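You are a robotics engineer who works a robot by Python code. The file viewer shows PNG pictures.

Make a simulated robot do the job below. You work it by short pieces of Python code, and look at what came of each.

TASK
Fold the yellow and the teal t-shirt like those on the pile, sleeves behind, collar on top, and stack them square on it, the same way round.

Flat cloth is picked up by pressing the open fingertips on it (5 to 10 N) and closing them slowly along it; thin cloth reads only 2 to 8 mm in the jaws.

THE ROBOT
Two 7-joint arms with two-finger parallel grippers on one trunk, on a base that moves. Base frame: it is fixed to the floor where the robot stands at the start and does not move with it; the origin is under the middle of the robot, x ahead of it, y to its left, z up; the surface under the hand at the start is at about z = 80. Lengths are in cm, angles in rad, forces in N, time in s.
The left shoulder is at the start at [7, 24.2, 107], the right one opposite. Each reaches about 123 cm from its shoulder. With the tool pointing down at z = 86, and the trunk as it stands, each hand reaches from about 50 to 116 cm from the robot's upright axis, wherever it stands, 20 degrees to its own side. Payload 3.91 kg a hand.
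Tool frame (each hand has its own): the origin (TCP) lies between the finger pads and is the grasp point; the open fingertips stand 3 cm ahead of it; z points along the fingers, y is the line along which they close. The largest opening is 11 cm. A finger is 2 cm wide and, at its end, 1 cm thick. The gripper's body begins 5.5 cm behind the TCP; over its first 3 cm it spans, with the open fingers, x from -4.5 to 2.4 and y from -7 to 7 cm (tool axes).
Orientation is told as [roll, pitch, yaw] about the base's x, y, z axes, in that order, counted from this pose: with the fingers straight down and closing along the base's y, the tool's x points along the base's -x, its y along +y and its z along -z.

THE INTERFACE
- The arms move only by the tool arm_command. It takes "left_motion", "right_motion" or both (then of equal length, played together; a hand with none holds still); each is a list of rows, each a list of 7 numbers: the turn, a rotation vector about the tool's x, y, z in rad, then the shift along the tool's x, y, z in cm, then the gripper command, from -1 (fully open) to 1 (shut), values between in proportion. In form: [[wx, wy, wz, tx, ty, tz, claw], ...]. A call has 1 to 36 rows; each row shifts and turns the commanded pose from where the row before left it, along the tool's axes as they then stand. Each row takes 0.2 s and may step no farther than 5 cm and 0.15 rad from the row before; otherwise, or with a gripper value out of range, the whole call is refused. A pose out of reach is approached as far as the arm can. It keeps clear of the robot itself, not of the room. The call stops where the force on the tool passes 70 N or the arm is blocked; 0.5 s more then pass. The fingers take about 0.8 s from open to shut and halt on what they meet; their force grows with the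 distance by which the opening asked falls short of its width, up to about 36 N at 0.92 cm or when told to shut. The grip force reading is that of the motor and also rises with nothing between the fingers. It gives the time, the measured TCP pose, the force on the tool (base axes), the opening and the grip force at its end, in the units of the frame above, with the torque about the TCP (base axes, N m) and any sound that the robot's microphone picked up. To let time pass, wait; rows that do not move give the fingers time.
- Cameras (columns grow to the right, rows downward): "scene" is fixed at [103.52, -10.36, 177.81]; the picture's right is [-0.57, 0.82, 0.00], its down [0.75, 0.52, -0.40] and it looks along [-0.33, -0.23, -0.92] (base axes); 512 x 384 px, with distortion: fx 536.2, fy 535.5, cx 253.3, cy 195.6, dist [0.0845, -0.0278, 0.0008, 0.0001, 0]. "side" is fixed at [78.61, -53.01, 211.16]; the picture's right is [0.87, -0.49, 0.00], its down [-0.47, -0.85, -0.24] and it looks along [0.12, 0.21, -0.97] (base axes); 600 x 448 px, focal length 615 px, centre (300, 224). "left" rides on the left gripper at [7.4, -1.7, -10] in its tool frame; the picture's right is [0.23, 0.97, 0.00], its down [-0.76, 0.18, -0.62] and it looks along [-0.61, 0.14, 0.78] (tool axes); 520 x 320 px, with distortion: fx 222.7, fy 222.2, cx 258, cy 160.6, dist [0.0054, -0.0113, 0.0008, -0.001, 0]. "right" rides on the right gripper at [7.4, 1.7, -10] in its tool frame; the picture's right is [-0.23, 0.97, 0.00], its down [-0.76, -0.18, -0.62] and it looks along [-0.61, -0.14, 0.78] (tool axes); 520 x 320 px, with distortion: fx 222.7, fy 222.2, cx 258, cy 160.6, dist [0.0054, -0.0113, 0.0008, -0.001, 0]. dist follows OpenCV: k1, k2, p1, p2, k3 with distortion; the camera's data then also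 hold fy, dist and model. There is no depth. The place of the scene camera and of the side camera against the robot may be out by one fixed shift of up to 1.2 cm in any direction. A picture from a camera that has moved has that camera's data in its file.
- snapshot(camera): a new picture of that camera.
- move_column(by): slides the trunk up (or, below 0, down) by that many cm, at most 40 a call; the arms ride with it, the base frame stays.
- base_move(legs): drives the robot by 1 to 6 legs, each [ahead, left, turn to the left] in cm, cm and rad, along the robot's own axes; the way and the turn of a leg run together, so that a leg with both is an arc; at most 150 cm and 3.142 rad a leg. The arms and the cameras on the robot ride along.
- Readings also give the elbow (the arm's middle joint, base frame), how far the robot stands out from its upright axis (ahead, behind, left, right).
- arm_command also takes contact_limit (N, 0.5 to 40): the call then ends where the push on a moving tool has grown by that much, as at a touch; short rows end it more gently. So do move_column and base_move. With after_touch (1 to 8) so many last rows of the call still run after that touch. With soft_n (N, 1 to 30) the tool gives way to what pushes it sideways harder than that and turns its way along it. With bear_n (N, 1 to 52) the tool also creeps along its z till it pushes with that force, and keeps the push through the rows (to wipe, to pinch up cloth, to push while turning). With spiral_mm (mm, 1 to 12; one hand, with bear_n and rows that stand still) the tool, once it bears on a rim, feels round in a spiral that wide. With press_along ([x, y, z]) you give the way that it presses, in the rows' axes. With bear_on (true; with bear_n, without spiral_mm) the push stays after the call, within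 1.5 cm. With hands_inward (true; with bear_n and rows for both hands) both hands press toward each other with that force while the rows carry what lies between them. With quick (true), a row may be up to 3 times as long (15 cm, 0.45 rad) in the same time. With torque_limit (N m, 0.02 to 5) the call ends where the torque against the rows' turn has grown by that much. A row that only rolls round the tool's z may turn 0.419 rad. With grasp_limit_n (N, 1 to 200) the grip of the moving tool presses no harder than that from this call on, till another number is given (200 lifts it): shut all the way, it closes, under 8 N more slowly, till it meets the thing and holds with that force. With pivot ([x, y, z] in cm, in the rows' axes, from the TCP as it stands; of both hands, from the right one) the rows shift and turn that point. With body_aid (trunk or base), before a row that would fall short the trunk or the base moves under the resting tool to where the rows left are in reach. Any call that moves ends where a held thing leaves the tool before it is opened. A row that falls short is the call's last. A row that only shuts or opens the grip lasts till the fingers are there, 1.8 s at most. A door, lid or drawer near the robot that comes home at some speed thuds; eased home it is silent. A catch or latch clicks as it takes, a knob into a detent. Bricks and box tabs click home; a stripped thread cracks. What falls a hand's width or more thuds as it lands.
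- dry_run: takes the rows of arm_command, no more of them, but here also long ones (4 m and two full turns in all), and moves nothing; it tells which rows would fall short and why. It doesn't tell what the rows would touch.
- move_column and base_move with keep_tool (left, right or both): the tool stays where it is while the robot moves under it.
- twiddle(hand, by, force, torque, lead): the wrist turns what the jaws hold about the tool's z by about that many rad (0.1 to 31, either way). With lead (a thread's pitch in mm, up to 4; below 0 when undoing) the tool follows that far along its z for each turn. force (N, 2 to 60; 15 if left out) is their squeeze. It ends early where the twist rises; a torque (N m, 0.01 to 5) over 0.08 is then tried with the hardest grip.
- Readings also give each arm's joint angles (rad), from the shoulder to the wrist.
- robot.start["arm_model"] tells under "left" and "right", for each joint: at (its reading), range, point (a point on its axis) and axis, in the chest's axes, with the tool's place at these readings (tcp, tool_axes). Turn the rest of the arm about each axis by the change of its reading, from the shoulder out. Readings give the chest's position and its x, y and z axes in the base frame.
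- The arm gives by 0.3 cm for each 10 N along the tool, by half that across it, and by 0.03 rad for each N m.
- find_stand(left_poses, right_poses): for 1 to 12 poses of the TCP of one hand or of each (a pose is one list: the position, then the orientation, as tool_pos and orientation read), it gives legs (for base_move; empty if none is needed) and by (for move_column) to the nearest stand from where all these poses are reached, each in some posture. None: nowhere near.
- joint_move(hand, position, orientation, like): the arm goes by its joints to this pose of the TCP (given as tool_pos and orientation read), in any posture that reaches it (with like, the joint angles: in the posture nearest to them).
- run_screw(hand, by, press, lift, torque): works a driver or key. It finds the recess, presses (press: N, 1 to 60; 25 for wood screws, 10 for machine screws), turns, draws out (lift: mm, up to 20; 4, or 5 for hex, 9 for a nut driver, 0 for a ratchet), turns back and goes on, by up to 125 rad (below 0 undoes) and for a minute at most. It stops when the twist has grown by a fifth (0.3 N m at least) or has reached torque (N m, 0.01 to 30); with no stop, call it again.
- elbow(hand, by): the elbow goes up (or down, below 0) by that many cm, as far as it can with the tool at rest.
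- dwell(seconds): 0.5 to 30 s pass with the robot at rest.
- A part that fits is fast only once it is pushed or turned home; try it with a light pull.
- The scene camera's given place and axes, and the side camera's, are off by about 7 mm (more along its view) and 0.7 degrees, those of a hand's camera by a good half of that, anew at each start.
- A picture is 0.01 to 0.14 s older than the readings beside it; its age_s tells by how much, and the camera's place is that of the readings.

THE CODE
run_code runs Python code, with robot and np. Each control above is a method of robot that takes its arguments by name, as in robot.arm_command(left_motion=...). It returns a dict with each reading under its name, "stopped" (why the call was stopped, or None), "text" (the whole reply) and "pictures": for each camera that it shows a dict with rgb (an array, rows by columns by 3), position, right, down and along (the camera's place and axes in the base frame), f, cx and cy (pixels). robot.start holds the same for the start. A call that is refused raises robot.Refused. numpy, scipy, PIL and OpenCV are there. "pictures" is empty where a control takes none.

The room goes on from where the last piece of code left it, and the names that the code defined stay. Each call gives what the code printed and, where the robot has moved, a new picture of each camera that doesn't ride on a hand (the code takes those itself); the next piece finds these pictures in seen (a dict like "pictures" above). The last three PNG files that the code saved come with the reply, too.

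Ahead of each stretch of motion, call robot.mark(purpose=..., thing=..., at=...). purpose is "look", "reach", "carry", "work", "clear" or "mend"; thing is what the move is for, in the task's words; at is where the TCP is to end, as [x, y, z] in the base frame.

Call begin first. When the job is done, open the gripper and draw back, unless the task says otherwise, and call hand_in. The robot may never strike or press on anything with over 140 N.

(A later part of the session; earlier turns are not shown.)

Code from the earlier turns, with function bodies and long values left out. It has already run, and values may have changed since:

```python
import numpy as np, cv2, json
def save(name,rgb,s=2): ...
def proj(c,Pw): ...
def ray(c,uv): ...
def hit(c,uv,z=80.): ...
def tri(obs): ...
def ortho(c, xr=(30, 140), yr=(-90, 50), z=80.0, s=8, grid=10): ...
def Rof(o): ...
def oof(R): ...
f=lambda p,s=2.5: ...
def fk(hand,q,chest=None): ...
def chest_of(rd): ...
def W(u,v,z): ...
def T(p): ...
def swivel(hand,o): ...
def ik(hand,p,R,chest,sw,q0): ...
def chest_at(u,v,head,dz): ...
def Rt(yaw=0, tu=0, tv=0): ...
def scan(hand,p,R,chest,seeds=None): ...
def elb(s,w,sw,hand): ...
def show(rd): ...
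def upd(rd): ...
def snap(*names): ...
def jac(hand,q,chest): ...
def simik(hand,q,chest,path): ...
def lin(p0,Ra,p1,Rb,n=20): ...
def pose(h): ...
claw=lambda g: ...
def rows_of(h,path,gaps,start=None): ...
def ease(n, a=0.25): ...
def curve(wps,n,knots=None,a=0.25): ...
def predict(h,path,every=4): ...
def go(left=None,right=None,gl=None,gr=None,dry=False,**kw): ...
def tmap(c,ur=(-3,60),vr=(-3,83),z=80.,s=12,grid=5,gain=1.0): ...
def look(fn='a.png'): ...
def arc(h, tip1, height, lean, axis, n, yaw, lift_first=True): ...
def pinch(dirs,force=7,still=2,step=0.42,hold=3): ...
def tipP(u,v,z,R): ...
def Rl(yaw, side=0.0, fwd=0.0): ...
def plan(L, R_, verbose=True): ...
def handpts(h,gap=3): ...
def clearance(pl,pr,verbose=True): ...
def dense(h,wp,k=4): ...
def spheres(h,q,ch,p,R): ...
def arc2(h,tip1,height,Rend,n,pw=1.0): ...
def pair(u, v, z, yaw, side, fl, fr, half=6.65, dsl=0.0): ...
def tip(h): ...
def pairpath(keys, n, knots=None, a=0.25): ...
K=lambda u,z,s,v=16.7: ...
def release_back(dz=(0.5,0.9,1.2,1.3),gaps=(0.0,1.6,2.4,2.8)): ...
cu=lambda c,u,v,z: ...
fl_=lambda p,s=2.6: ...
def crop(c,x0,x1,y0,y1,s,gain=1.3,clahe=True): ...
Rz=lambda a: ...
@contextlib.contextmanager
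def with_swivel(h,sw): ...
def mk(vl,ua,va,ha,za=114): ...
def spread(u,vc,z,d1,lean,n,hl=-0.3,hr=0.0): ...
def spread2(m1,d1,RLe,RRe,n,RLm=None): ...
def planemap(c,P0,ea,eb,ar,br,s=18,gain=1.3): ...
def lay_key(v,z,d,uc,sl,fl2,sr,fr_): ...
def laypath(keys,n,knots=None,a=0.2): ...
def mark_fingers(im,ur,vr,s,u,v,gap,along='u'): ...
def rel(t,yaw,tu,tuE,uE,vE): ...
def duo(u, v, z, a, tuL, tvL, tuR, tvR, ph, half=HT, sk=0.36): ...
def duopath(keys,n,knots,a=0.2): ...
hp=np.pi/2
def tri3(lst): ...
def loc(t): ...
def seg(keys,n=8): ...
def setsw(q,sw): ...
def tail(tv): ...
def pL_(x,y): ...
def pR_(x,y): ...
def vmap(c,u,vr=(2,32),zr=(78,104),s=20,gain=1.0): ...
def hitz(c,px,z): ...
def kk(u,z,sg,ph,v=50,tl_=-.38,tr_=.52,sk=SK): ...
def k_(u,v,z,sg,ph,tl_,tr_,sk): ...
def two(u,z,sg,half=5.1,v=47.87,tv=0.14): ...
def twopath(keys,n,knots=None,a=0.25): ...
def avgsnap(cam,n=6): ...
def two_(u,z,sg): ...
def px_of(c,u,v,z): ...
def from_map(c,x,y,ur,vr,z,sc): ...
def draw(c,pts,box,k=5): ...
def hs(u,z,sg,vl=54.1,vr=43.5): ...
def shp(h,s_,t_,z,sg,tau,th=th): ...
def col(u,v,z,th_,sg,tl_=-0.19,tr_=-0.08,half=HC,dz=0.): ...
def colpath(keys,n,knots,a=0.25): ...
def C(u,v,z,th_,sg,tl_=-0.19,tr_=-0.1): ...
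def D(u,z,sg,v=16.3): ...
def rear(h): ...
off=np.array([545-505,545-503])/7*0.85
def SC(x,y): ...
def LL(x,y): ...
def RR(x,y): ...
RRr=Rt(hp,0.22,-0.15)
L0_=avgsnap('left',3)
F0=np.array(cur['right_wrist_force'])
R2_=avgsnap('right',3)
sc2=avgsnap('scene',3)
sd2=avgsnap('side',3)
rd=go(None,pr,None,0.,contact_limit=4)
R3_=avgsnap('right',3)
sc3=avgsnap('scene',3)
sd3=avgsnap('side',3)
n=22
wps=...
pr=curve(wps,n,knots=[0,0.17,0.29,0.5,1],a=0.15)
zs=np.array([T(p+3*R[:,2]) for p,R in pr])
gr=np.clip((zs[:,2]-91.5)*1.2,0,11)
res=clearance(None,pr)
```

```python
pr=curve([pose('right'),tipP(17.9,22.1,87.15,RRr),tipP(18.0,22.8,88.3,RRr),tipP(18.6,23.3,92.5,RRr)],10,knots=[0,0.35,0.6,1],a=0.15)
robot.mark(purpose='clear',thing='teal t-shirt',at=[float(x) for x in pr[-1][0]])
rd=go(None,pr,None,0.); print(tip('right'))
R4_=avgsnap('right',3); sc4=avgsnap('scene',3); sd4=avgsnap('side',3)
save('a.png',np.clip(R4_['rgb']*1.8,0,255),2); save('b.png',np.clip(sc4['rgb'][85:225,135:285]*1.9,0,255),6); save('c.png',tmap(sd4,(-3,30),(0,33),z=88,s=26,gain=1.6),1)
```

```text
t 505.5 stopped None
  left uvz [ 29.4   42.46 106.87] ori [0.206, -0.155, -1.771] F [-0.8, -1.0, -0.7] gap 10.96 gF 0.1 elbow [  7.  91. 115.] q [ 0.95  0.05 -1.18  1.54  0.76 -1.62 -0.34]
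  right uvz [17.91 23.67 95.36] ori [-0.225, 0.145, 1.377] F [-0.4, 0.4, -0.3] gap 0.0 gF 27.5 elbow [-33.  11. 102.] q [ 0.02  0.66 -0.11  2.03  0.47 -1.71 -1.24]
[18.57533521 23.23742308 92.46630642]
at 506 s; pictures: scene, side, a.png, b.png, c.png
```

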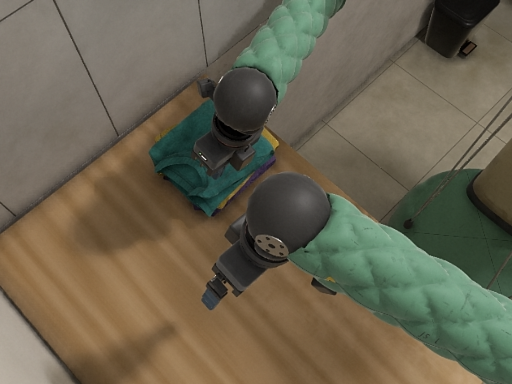

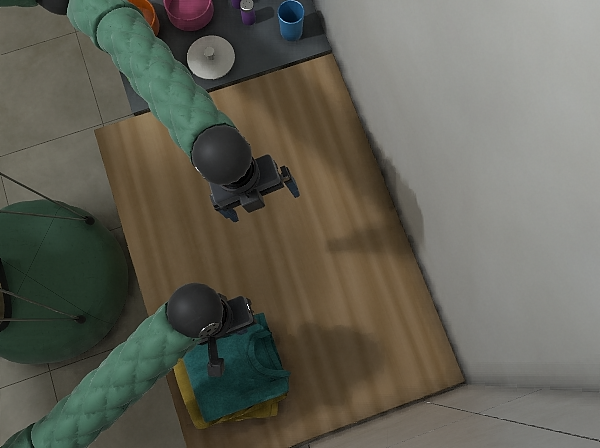

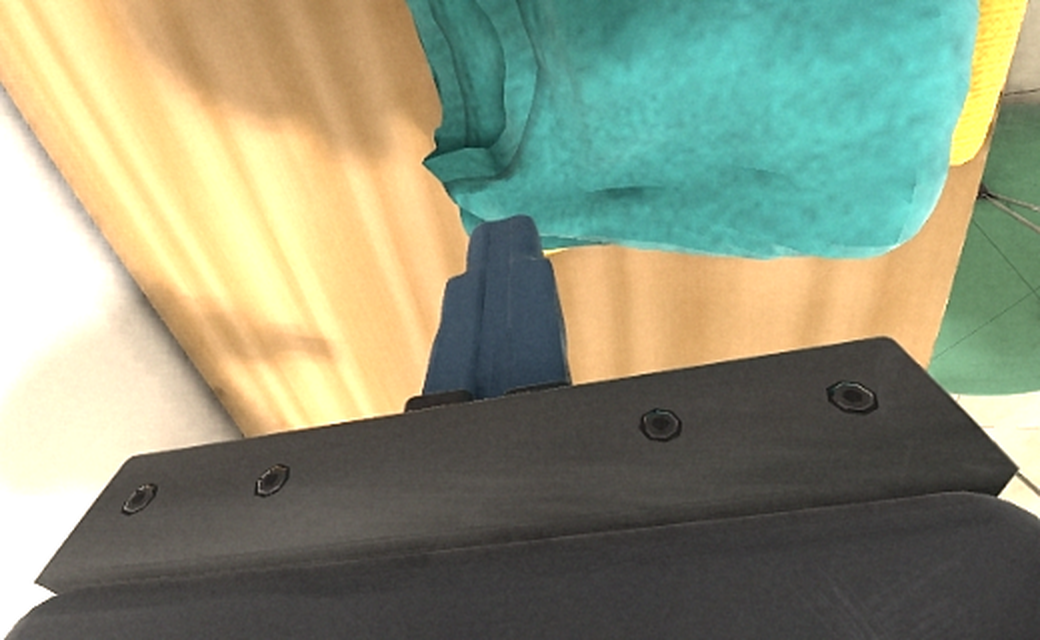

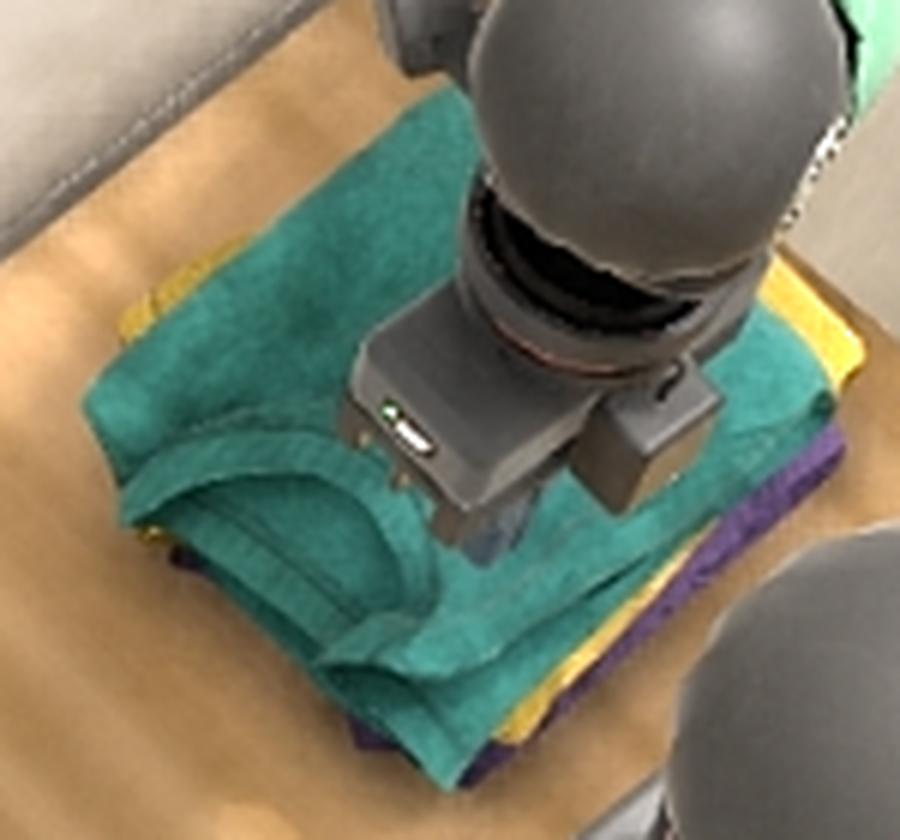

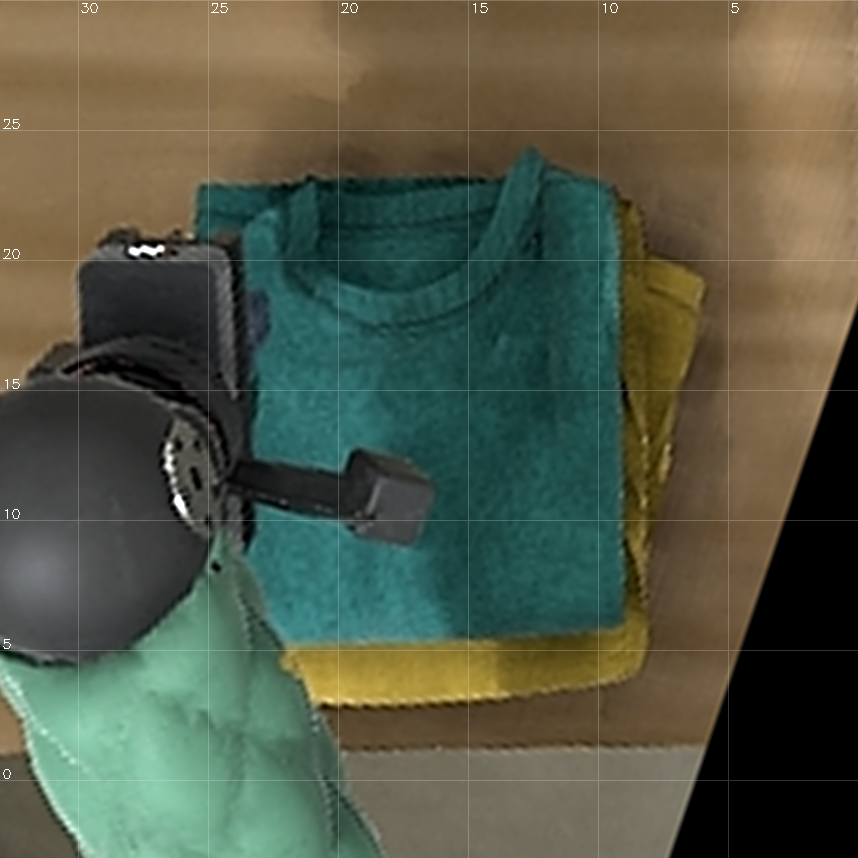

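```python
n=12
pr=curve([pose('right'),tipP(22,24.5,98,Rt(hp,0.27,-0.11)),tipP(33,26,104,Rt(hp,0.35,-0.05))],n)
zs=np.array([T(p+3*R[:,2]) for p,R in pr]); gr=np.clip((zs[:,2]-92.5)*1.5,0,11)
res=clearance(None,pr); ok=go(None,pr,None,gr,dry=True)
if ok and res[:,0].min()>3 and res[:,1].min()>3:
    robot.mark(purpose='clear',thing='stack of t-shirts',at=[float(x) for x in pr[-1][0]])
    rd=go(None,pr,None,gr); print(tip('right'))
R5_=avgsnap('right',4); L5_=avgsnap('left',4); sc5=avgsnap('scene',4); sd5=avgsnap('side',4)
save('a.png',np.clip(np.vstack([L5_['rgb'],R5_['rgb']])*1.7,0,255),2); save('b.png',np.clip(sc5['rgb'][85:225,135:285]*1.8,0,255),6); save('c.png',tmap(sd5,(-3,30),(0,33),z=87,s=26,gain=1.6),1)
```

```text
clear: arms 7.8 (row 11), right wall 5.7 (row 0), back wall 20.8, above table 15.4
right rows 12 max step 1.99 0.017
right elbow end [-18.  14. 103.] min v 10.5 min z 101.7 q end [ 0.35  0.58 -0.16  1.88  0.53 -1.77 -1.28] margin [1.18 0.98 2.41 0.47 2.33 0.22 1.72] err 0.0
every row is in reach
t 508.4 stopped None
  left uvz [ 29.38  42.46 106.89] ori [0.206, -0.155, -1.771] F [-0.8, -1.2, -0.5] gap 10.96 gF 0.0 elbow [  7.  91. 115.] q [ 0.95  0.05 -1.18  1.54  0.76 -1.63 -0.33]
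  right uvz [ 31.99  26.07 106.84] ori [-0.353, 0.049, 1.379] F [-0.4, 0.3, -0.1] gap 11.0 gF 0.0 elbow [-19.  15. 103.] q [ 0.35  0.58 -0.15  1.89  0.52 -1.76 -1.28]
[ 33.02528648  25.91818978 104.02835937]
at 508 s; pictures: scene, side, a.png, b.png, c.png
```

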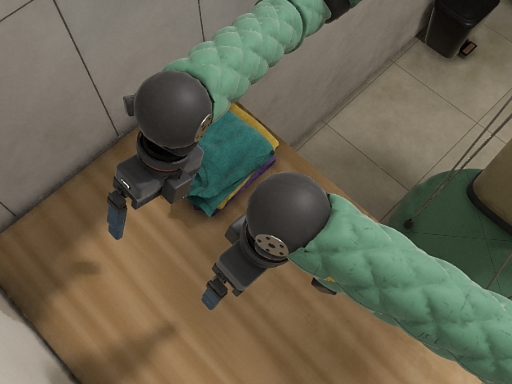

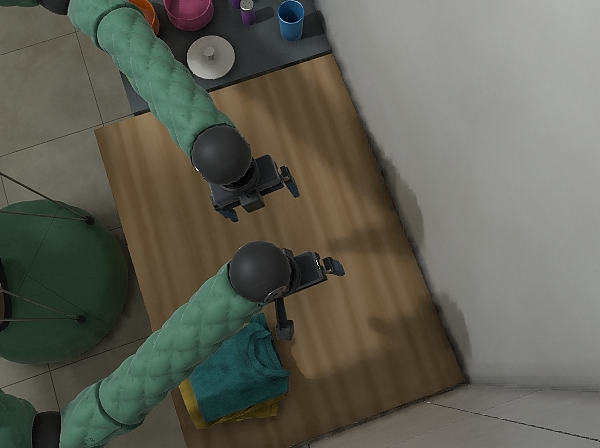

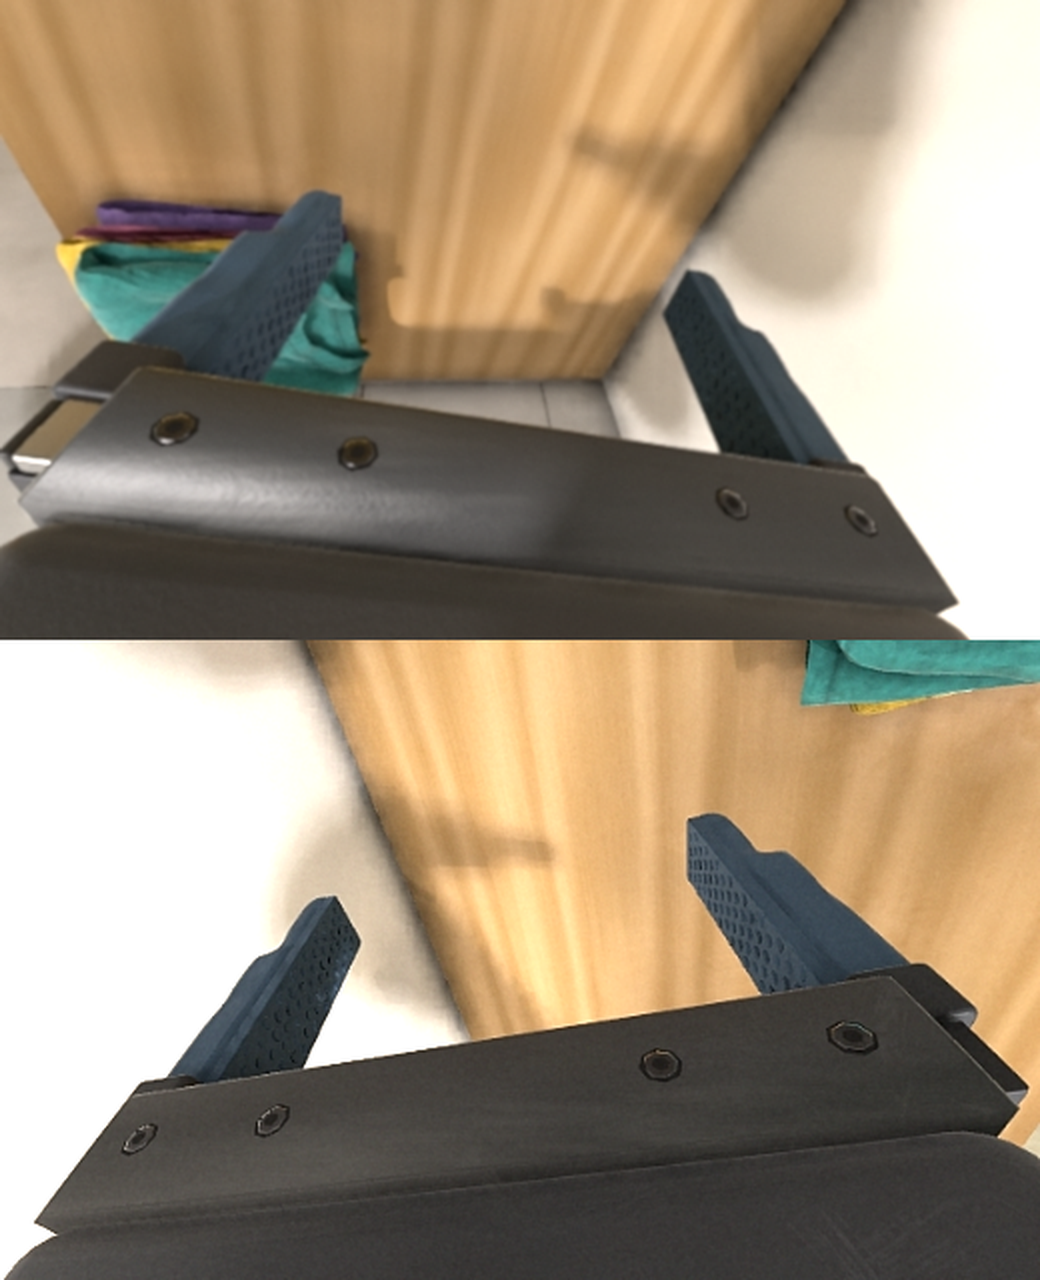

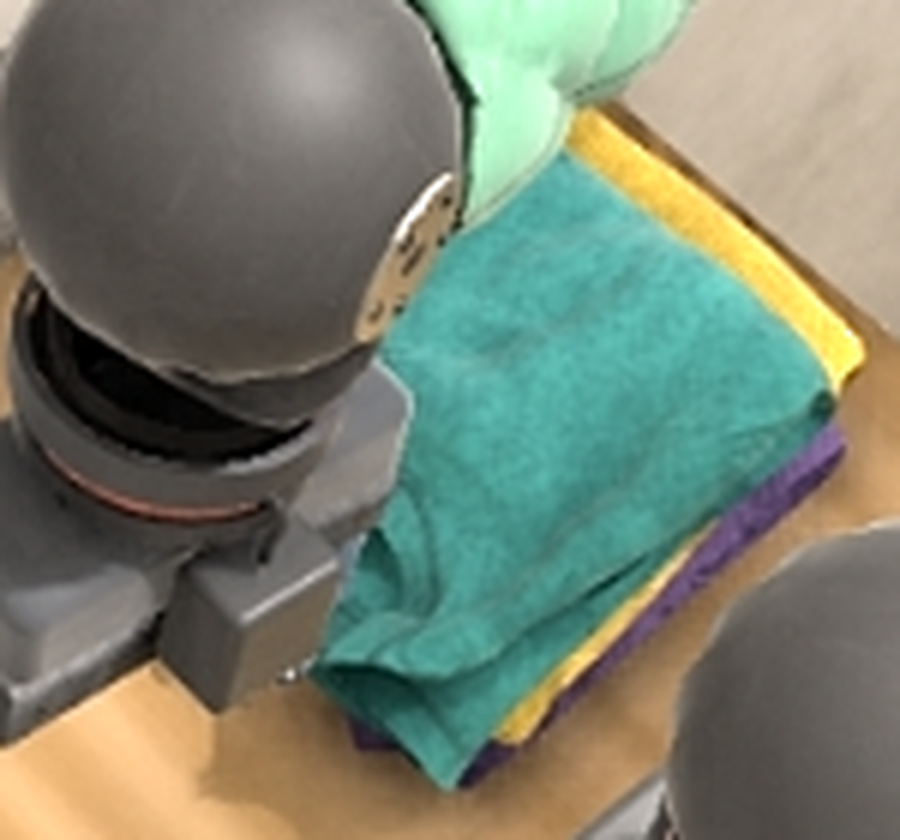

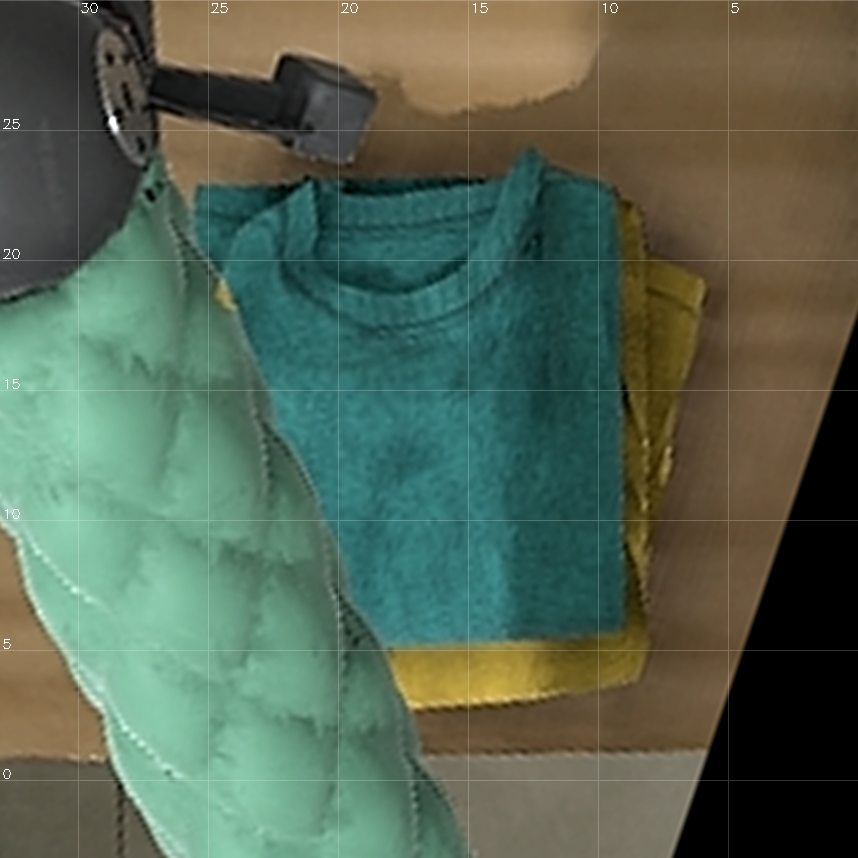

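```python
robot.dwell(seconds=3)
sd6=avgsnap('side',4); sc6=avgsnap('scene',4)
A=cv2.GaussianBlur(sd5['rgb'][310:435,170:300],(3,3),0); B=cv2.GaussianBlur(sd6['rgb'][310:435,170:300],(3,3),0); print('change',np.abs(A-B).mean().round(2),np.abs(A-B).max().round(1))
print('yellow L shoulder',tri3([(R5_,(428,36)),(sc5,np.array([135+505/6,85+743/6])-off)]))
print('teal hem L',tri3([(R5_,(401,33)),(sc5,np.array([135+448/6,85+790/6])-off)]))
print('teal fold L',hitz(L5_,(41,125),88.3).round(1),'yellow fold L',hitz(L5_,(29,123),86.3).round(1),'pink',hitz(L5_,(37,117),83.3).round(1),'purple',hitz(L5_,(50,104),81).round(1))
print('before: pink',hitz(L0_,(37,118),83.3).round(1),'purple',hitz(L0_,(50,104),81).round(1))
save('a.png',np.clip(np.vstack([L0_['rgb'][85:205,15:200],L5_['rgb'][85:205,15:200]])*1.9,0,255),5)
```

```text
change 0.62 14.1
yellow L shoulder (array([20.78940137, 25.7932011 , 85.79232887]), [0.14, 0.14])
teal hem L (array([23.00998685, 25.32755186, 84.73313017]), [0.01, 0.01])
teal fold L [ 6.7 26.5 88.3] yellow fold L [ 3.9 24.9 86.3] pink [ 3.2 23.5 83.3] purple [ 4.3 24.4 81. ]
before: pink [ 3.1 23.3 83.3] purple [ 4.3 24.4 81. ]
at 511 s; pictures: scene, side, a.png
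```

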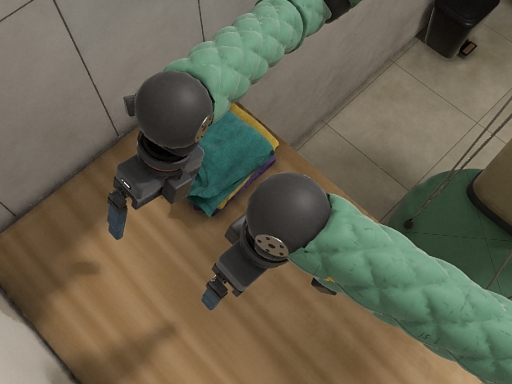

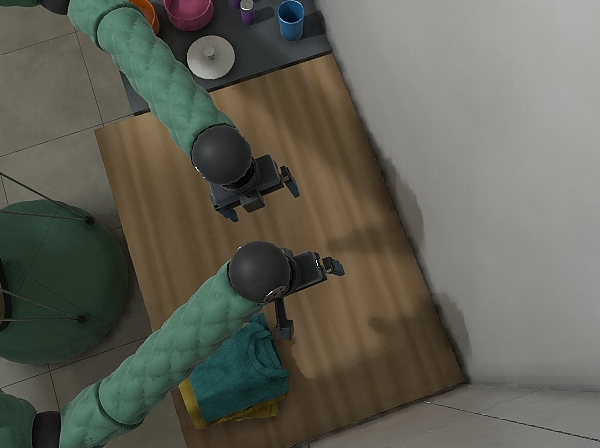

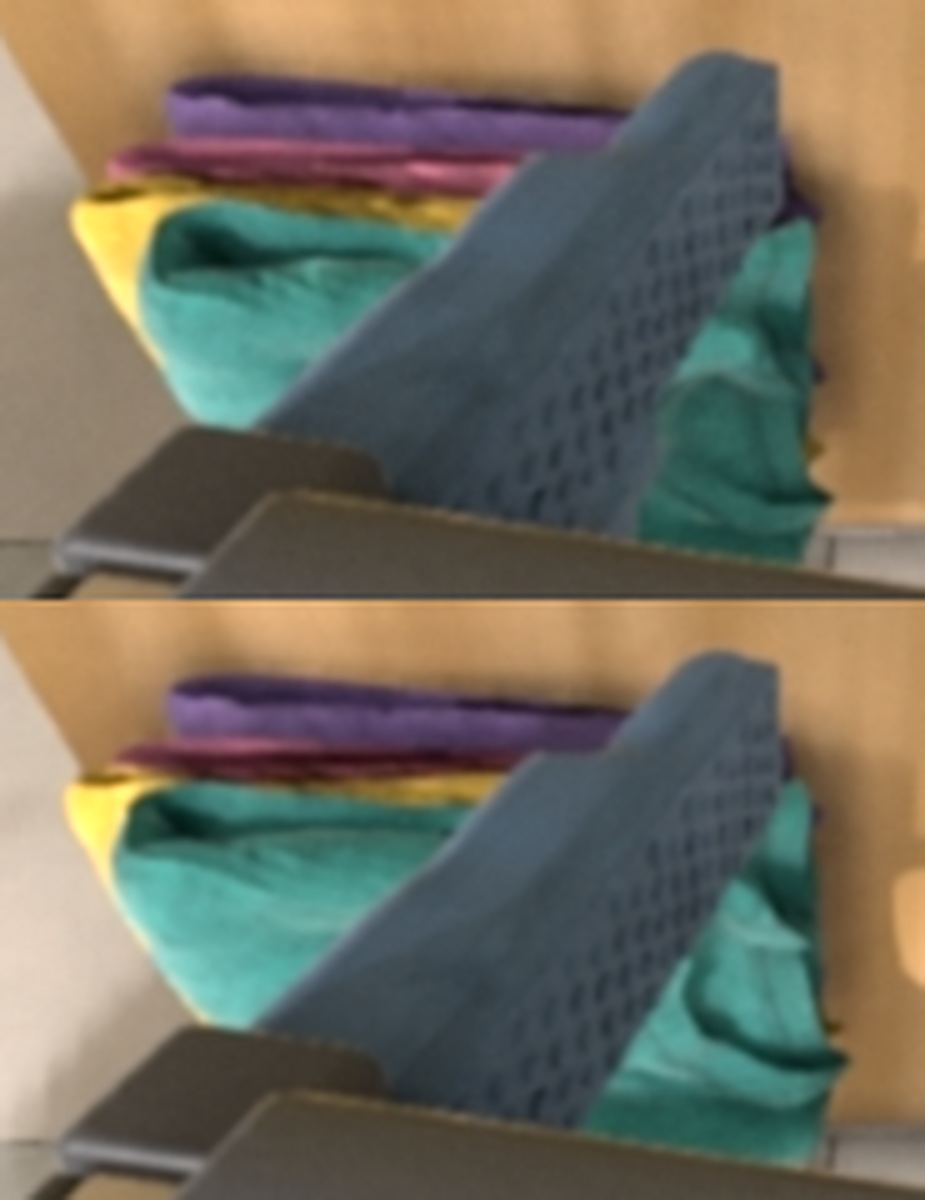

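Request:
hand_in()

```text
Handed in.
```

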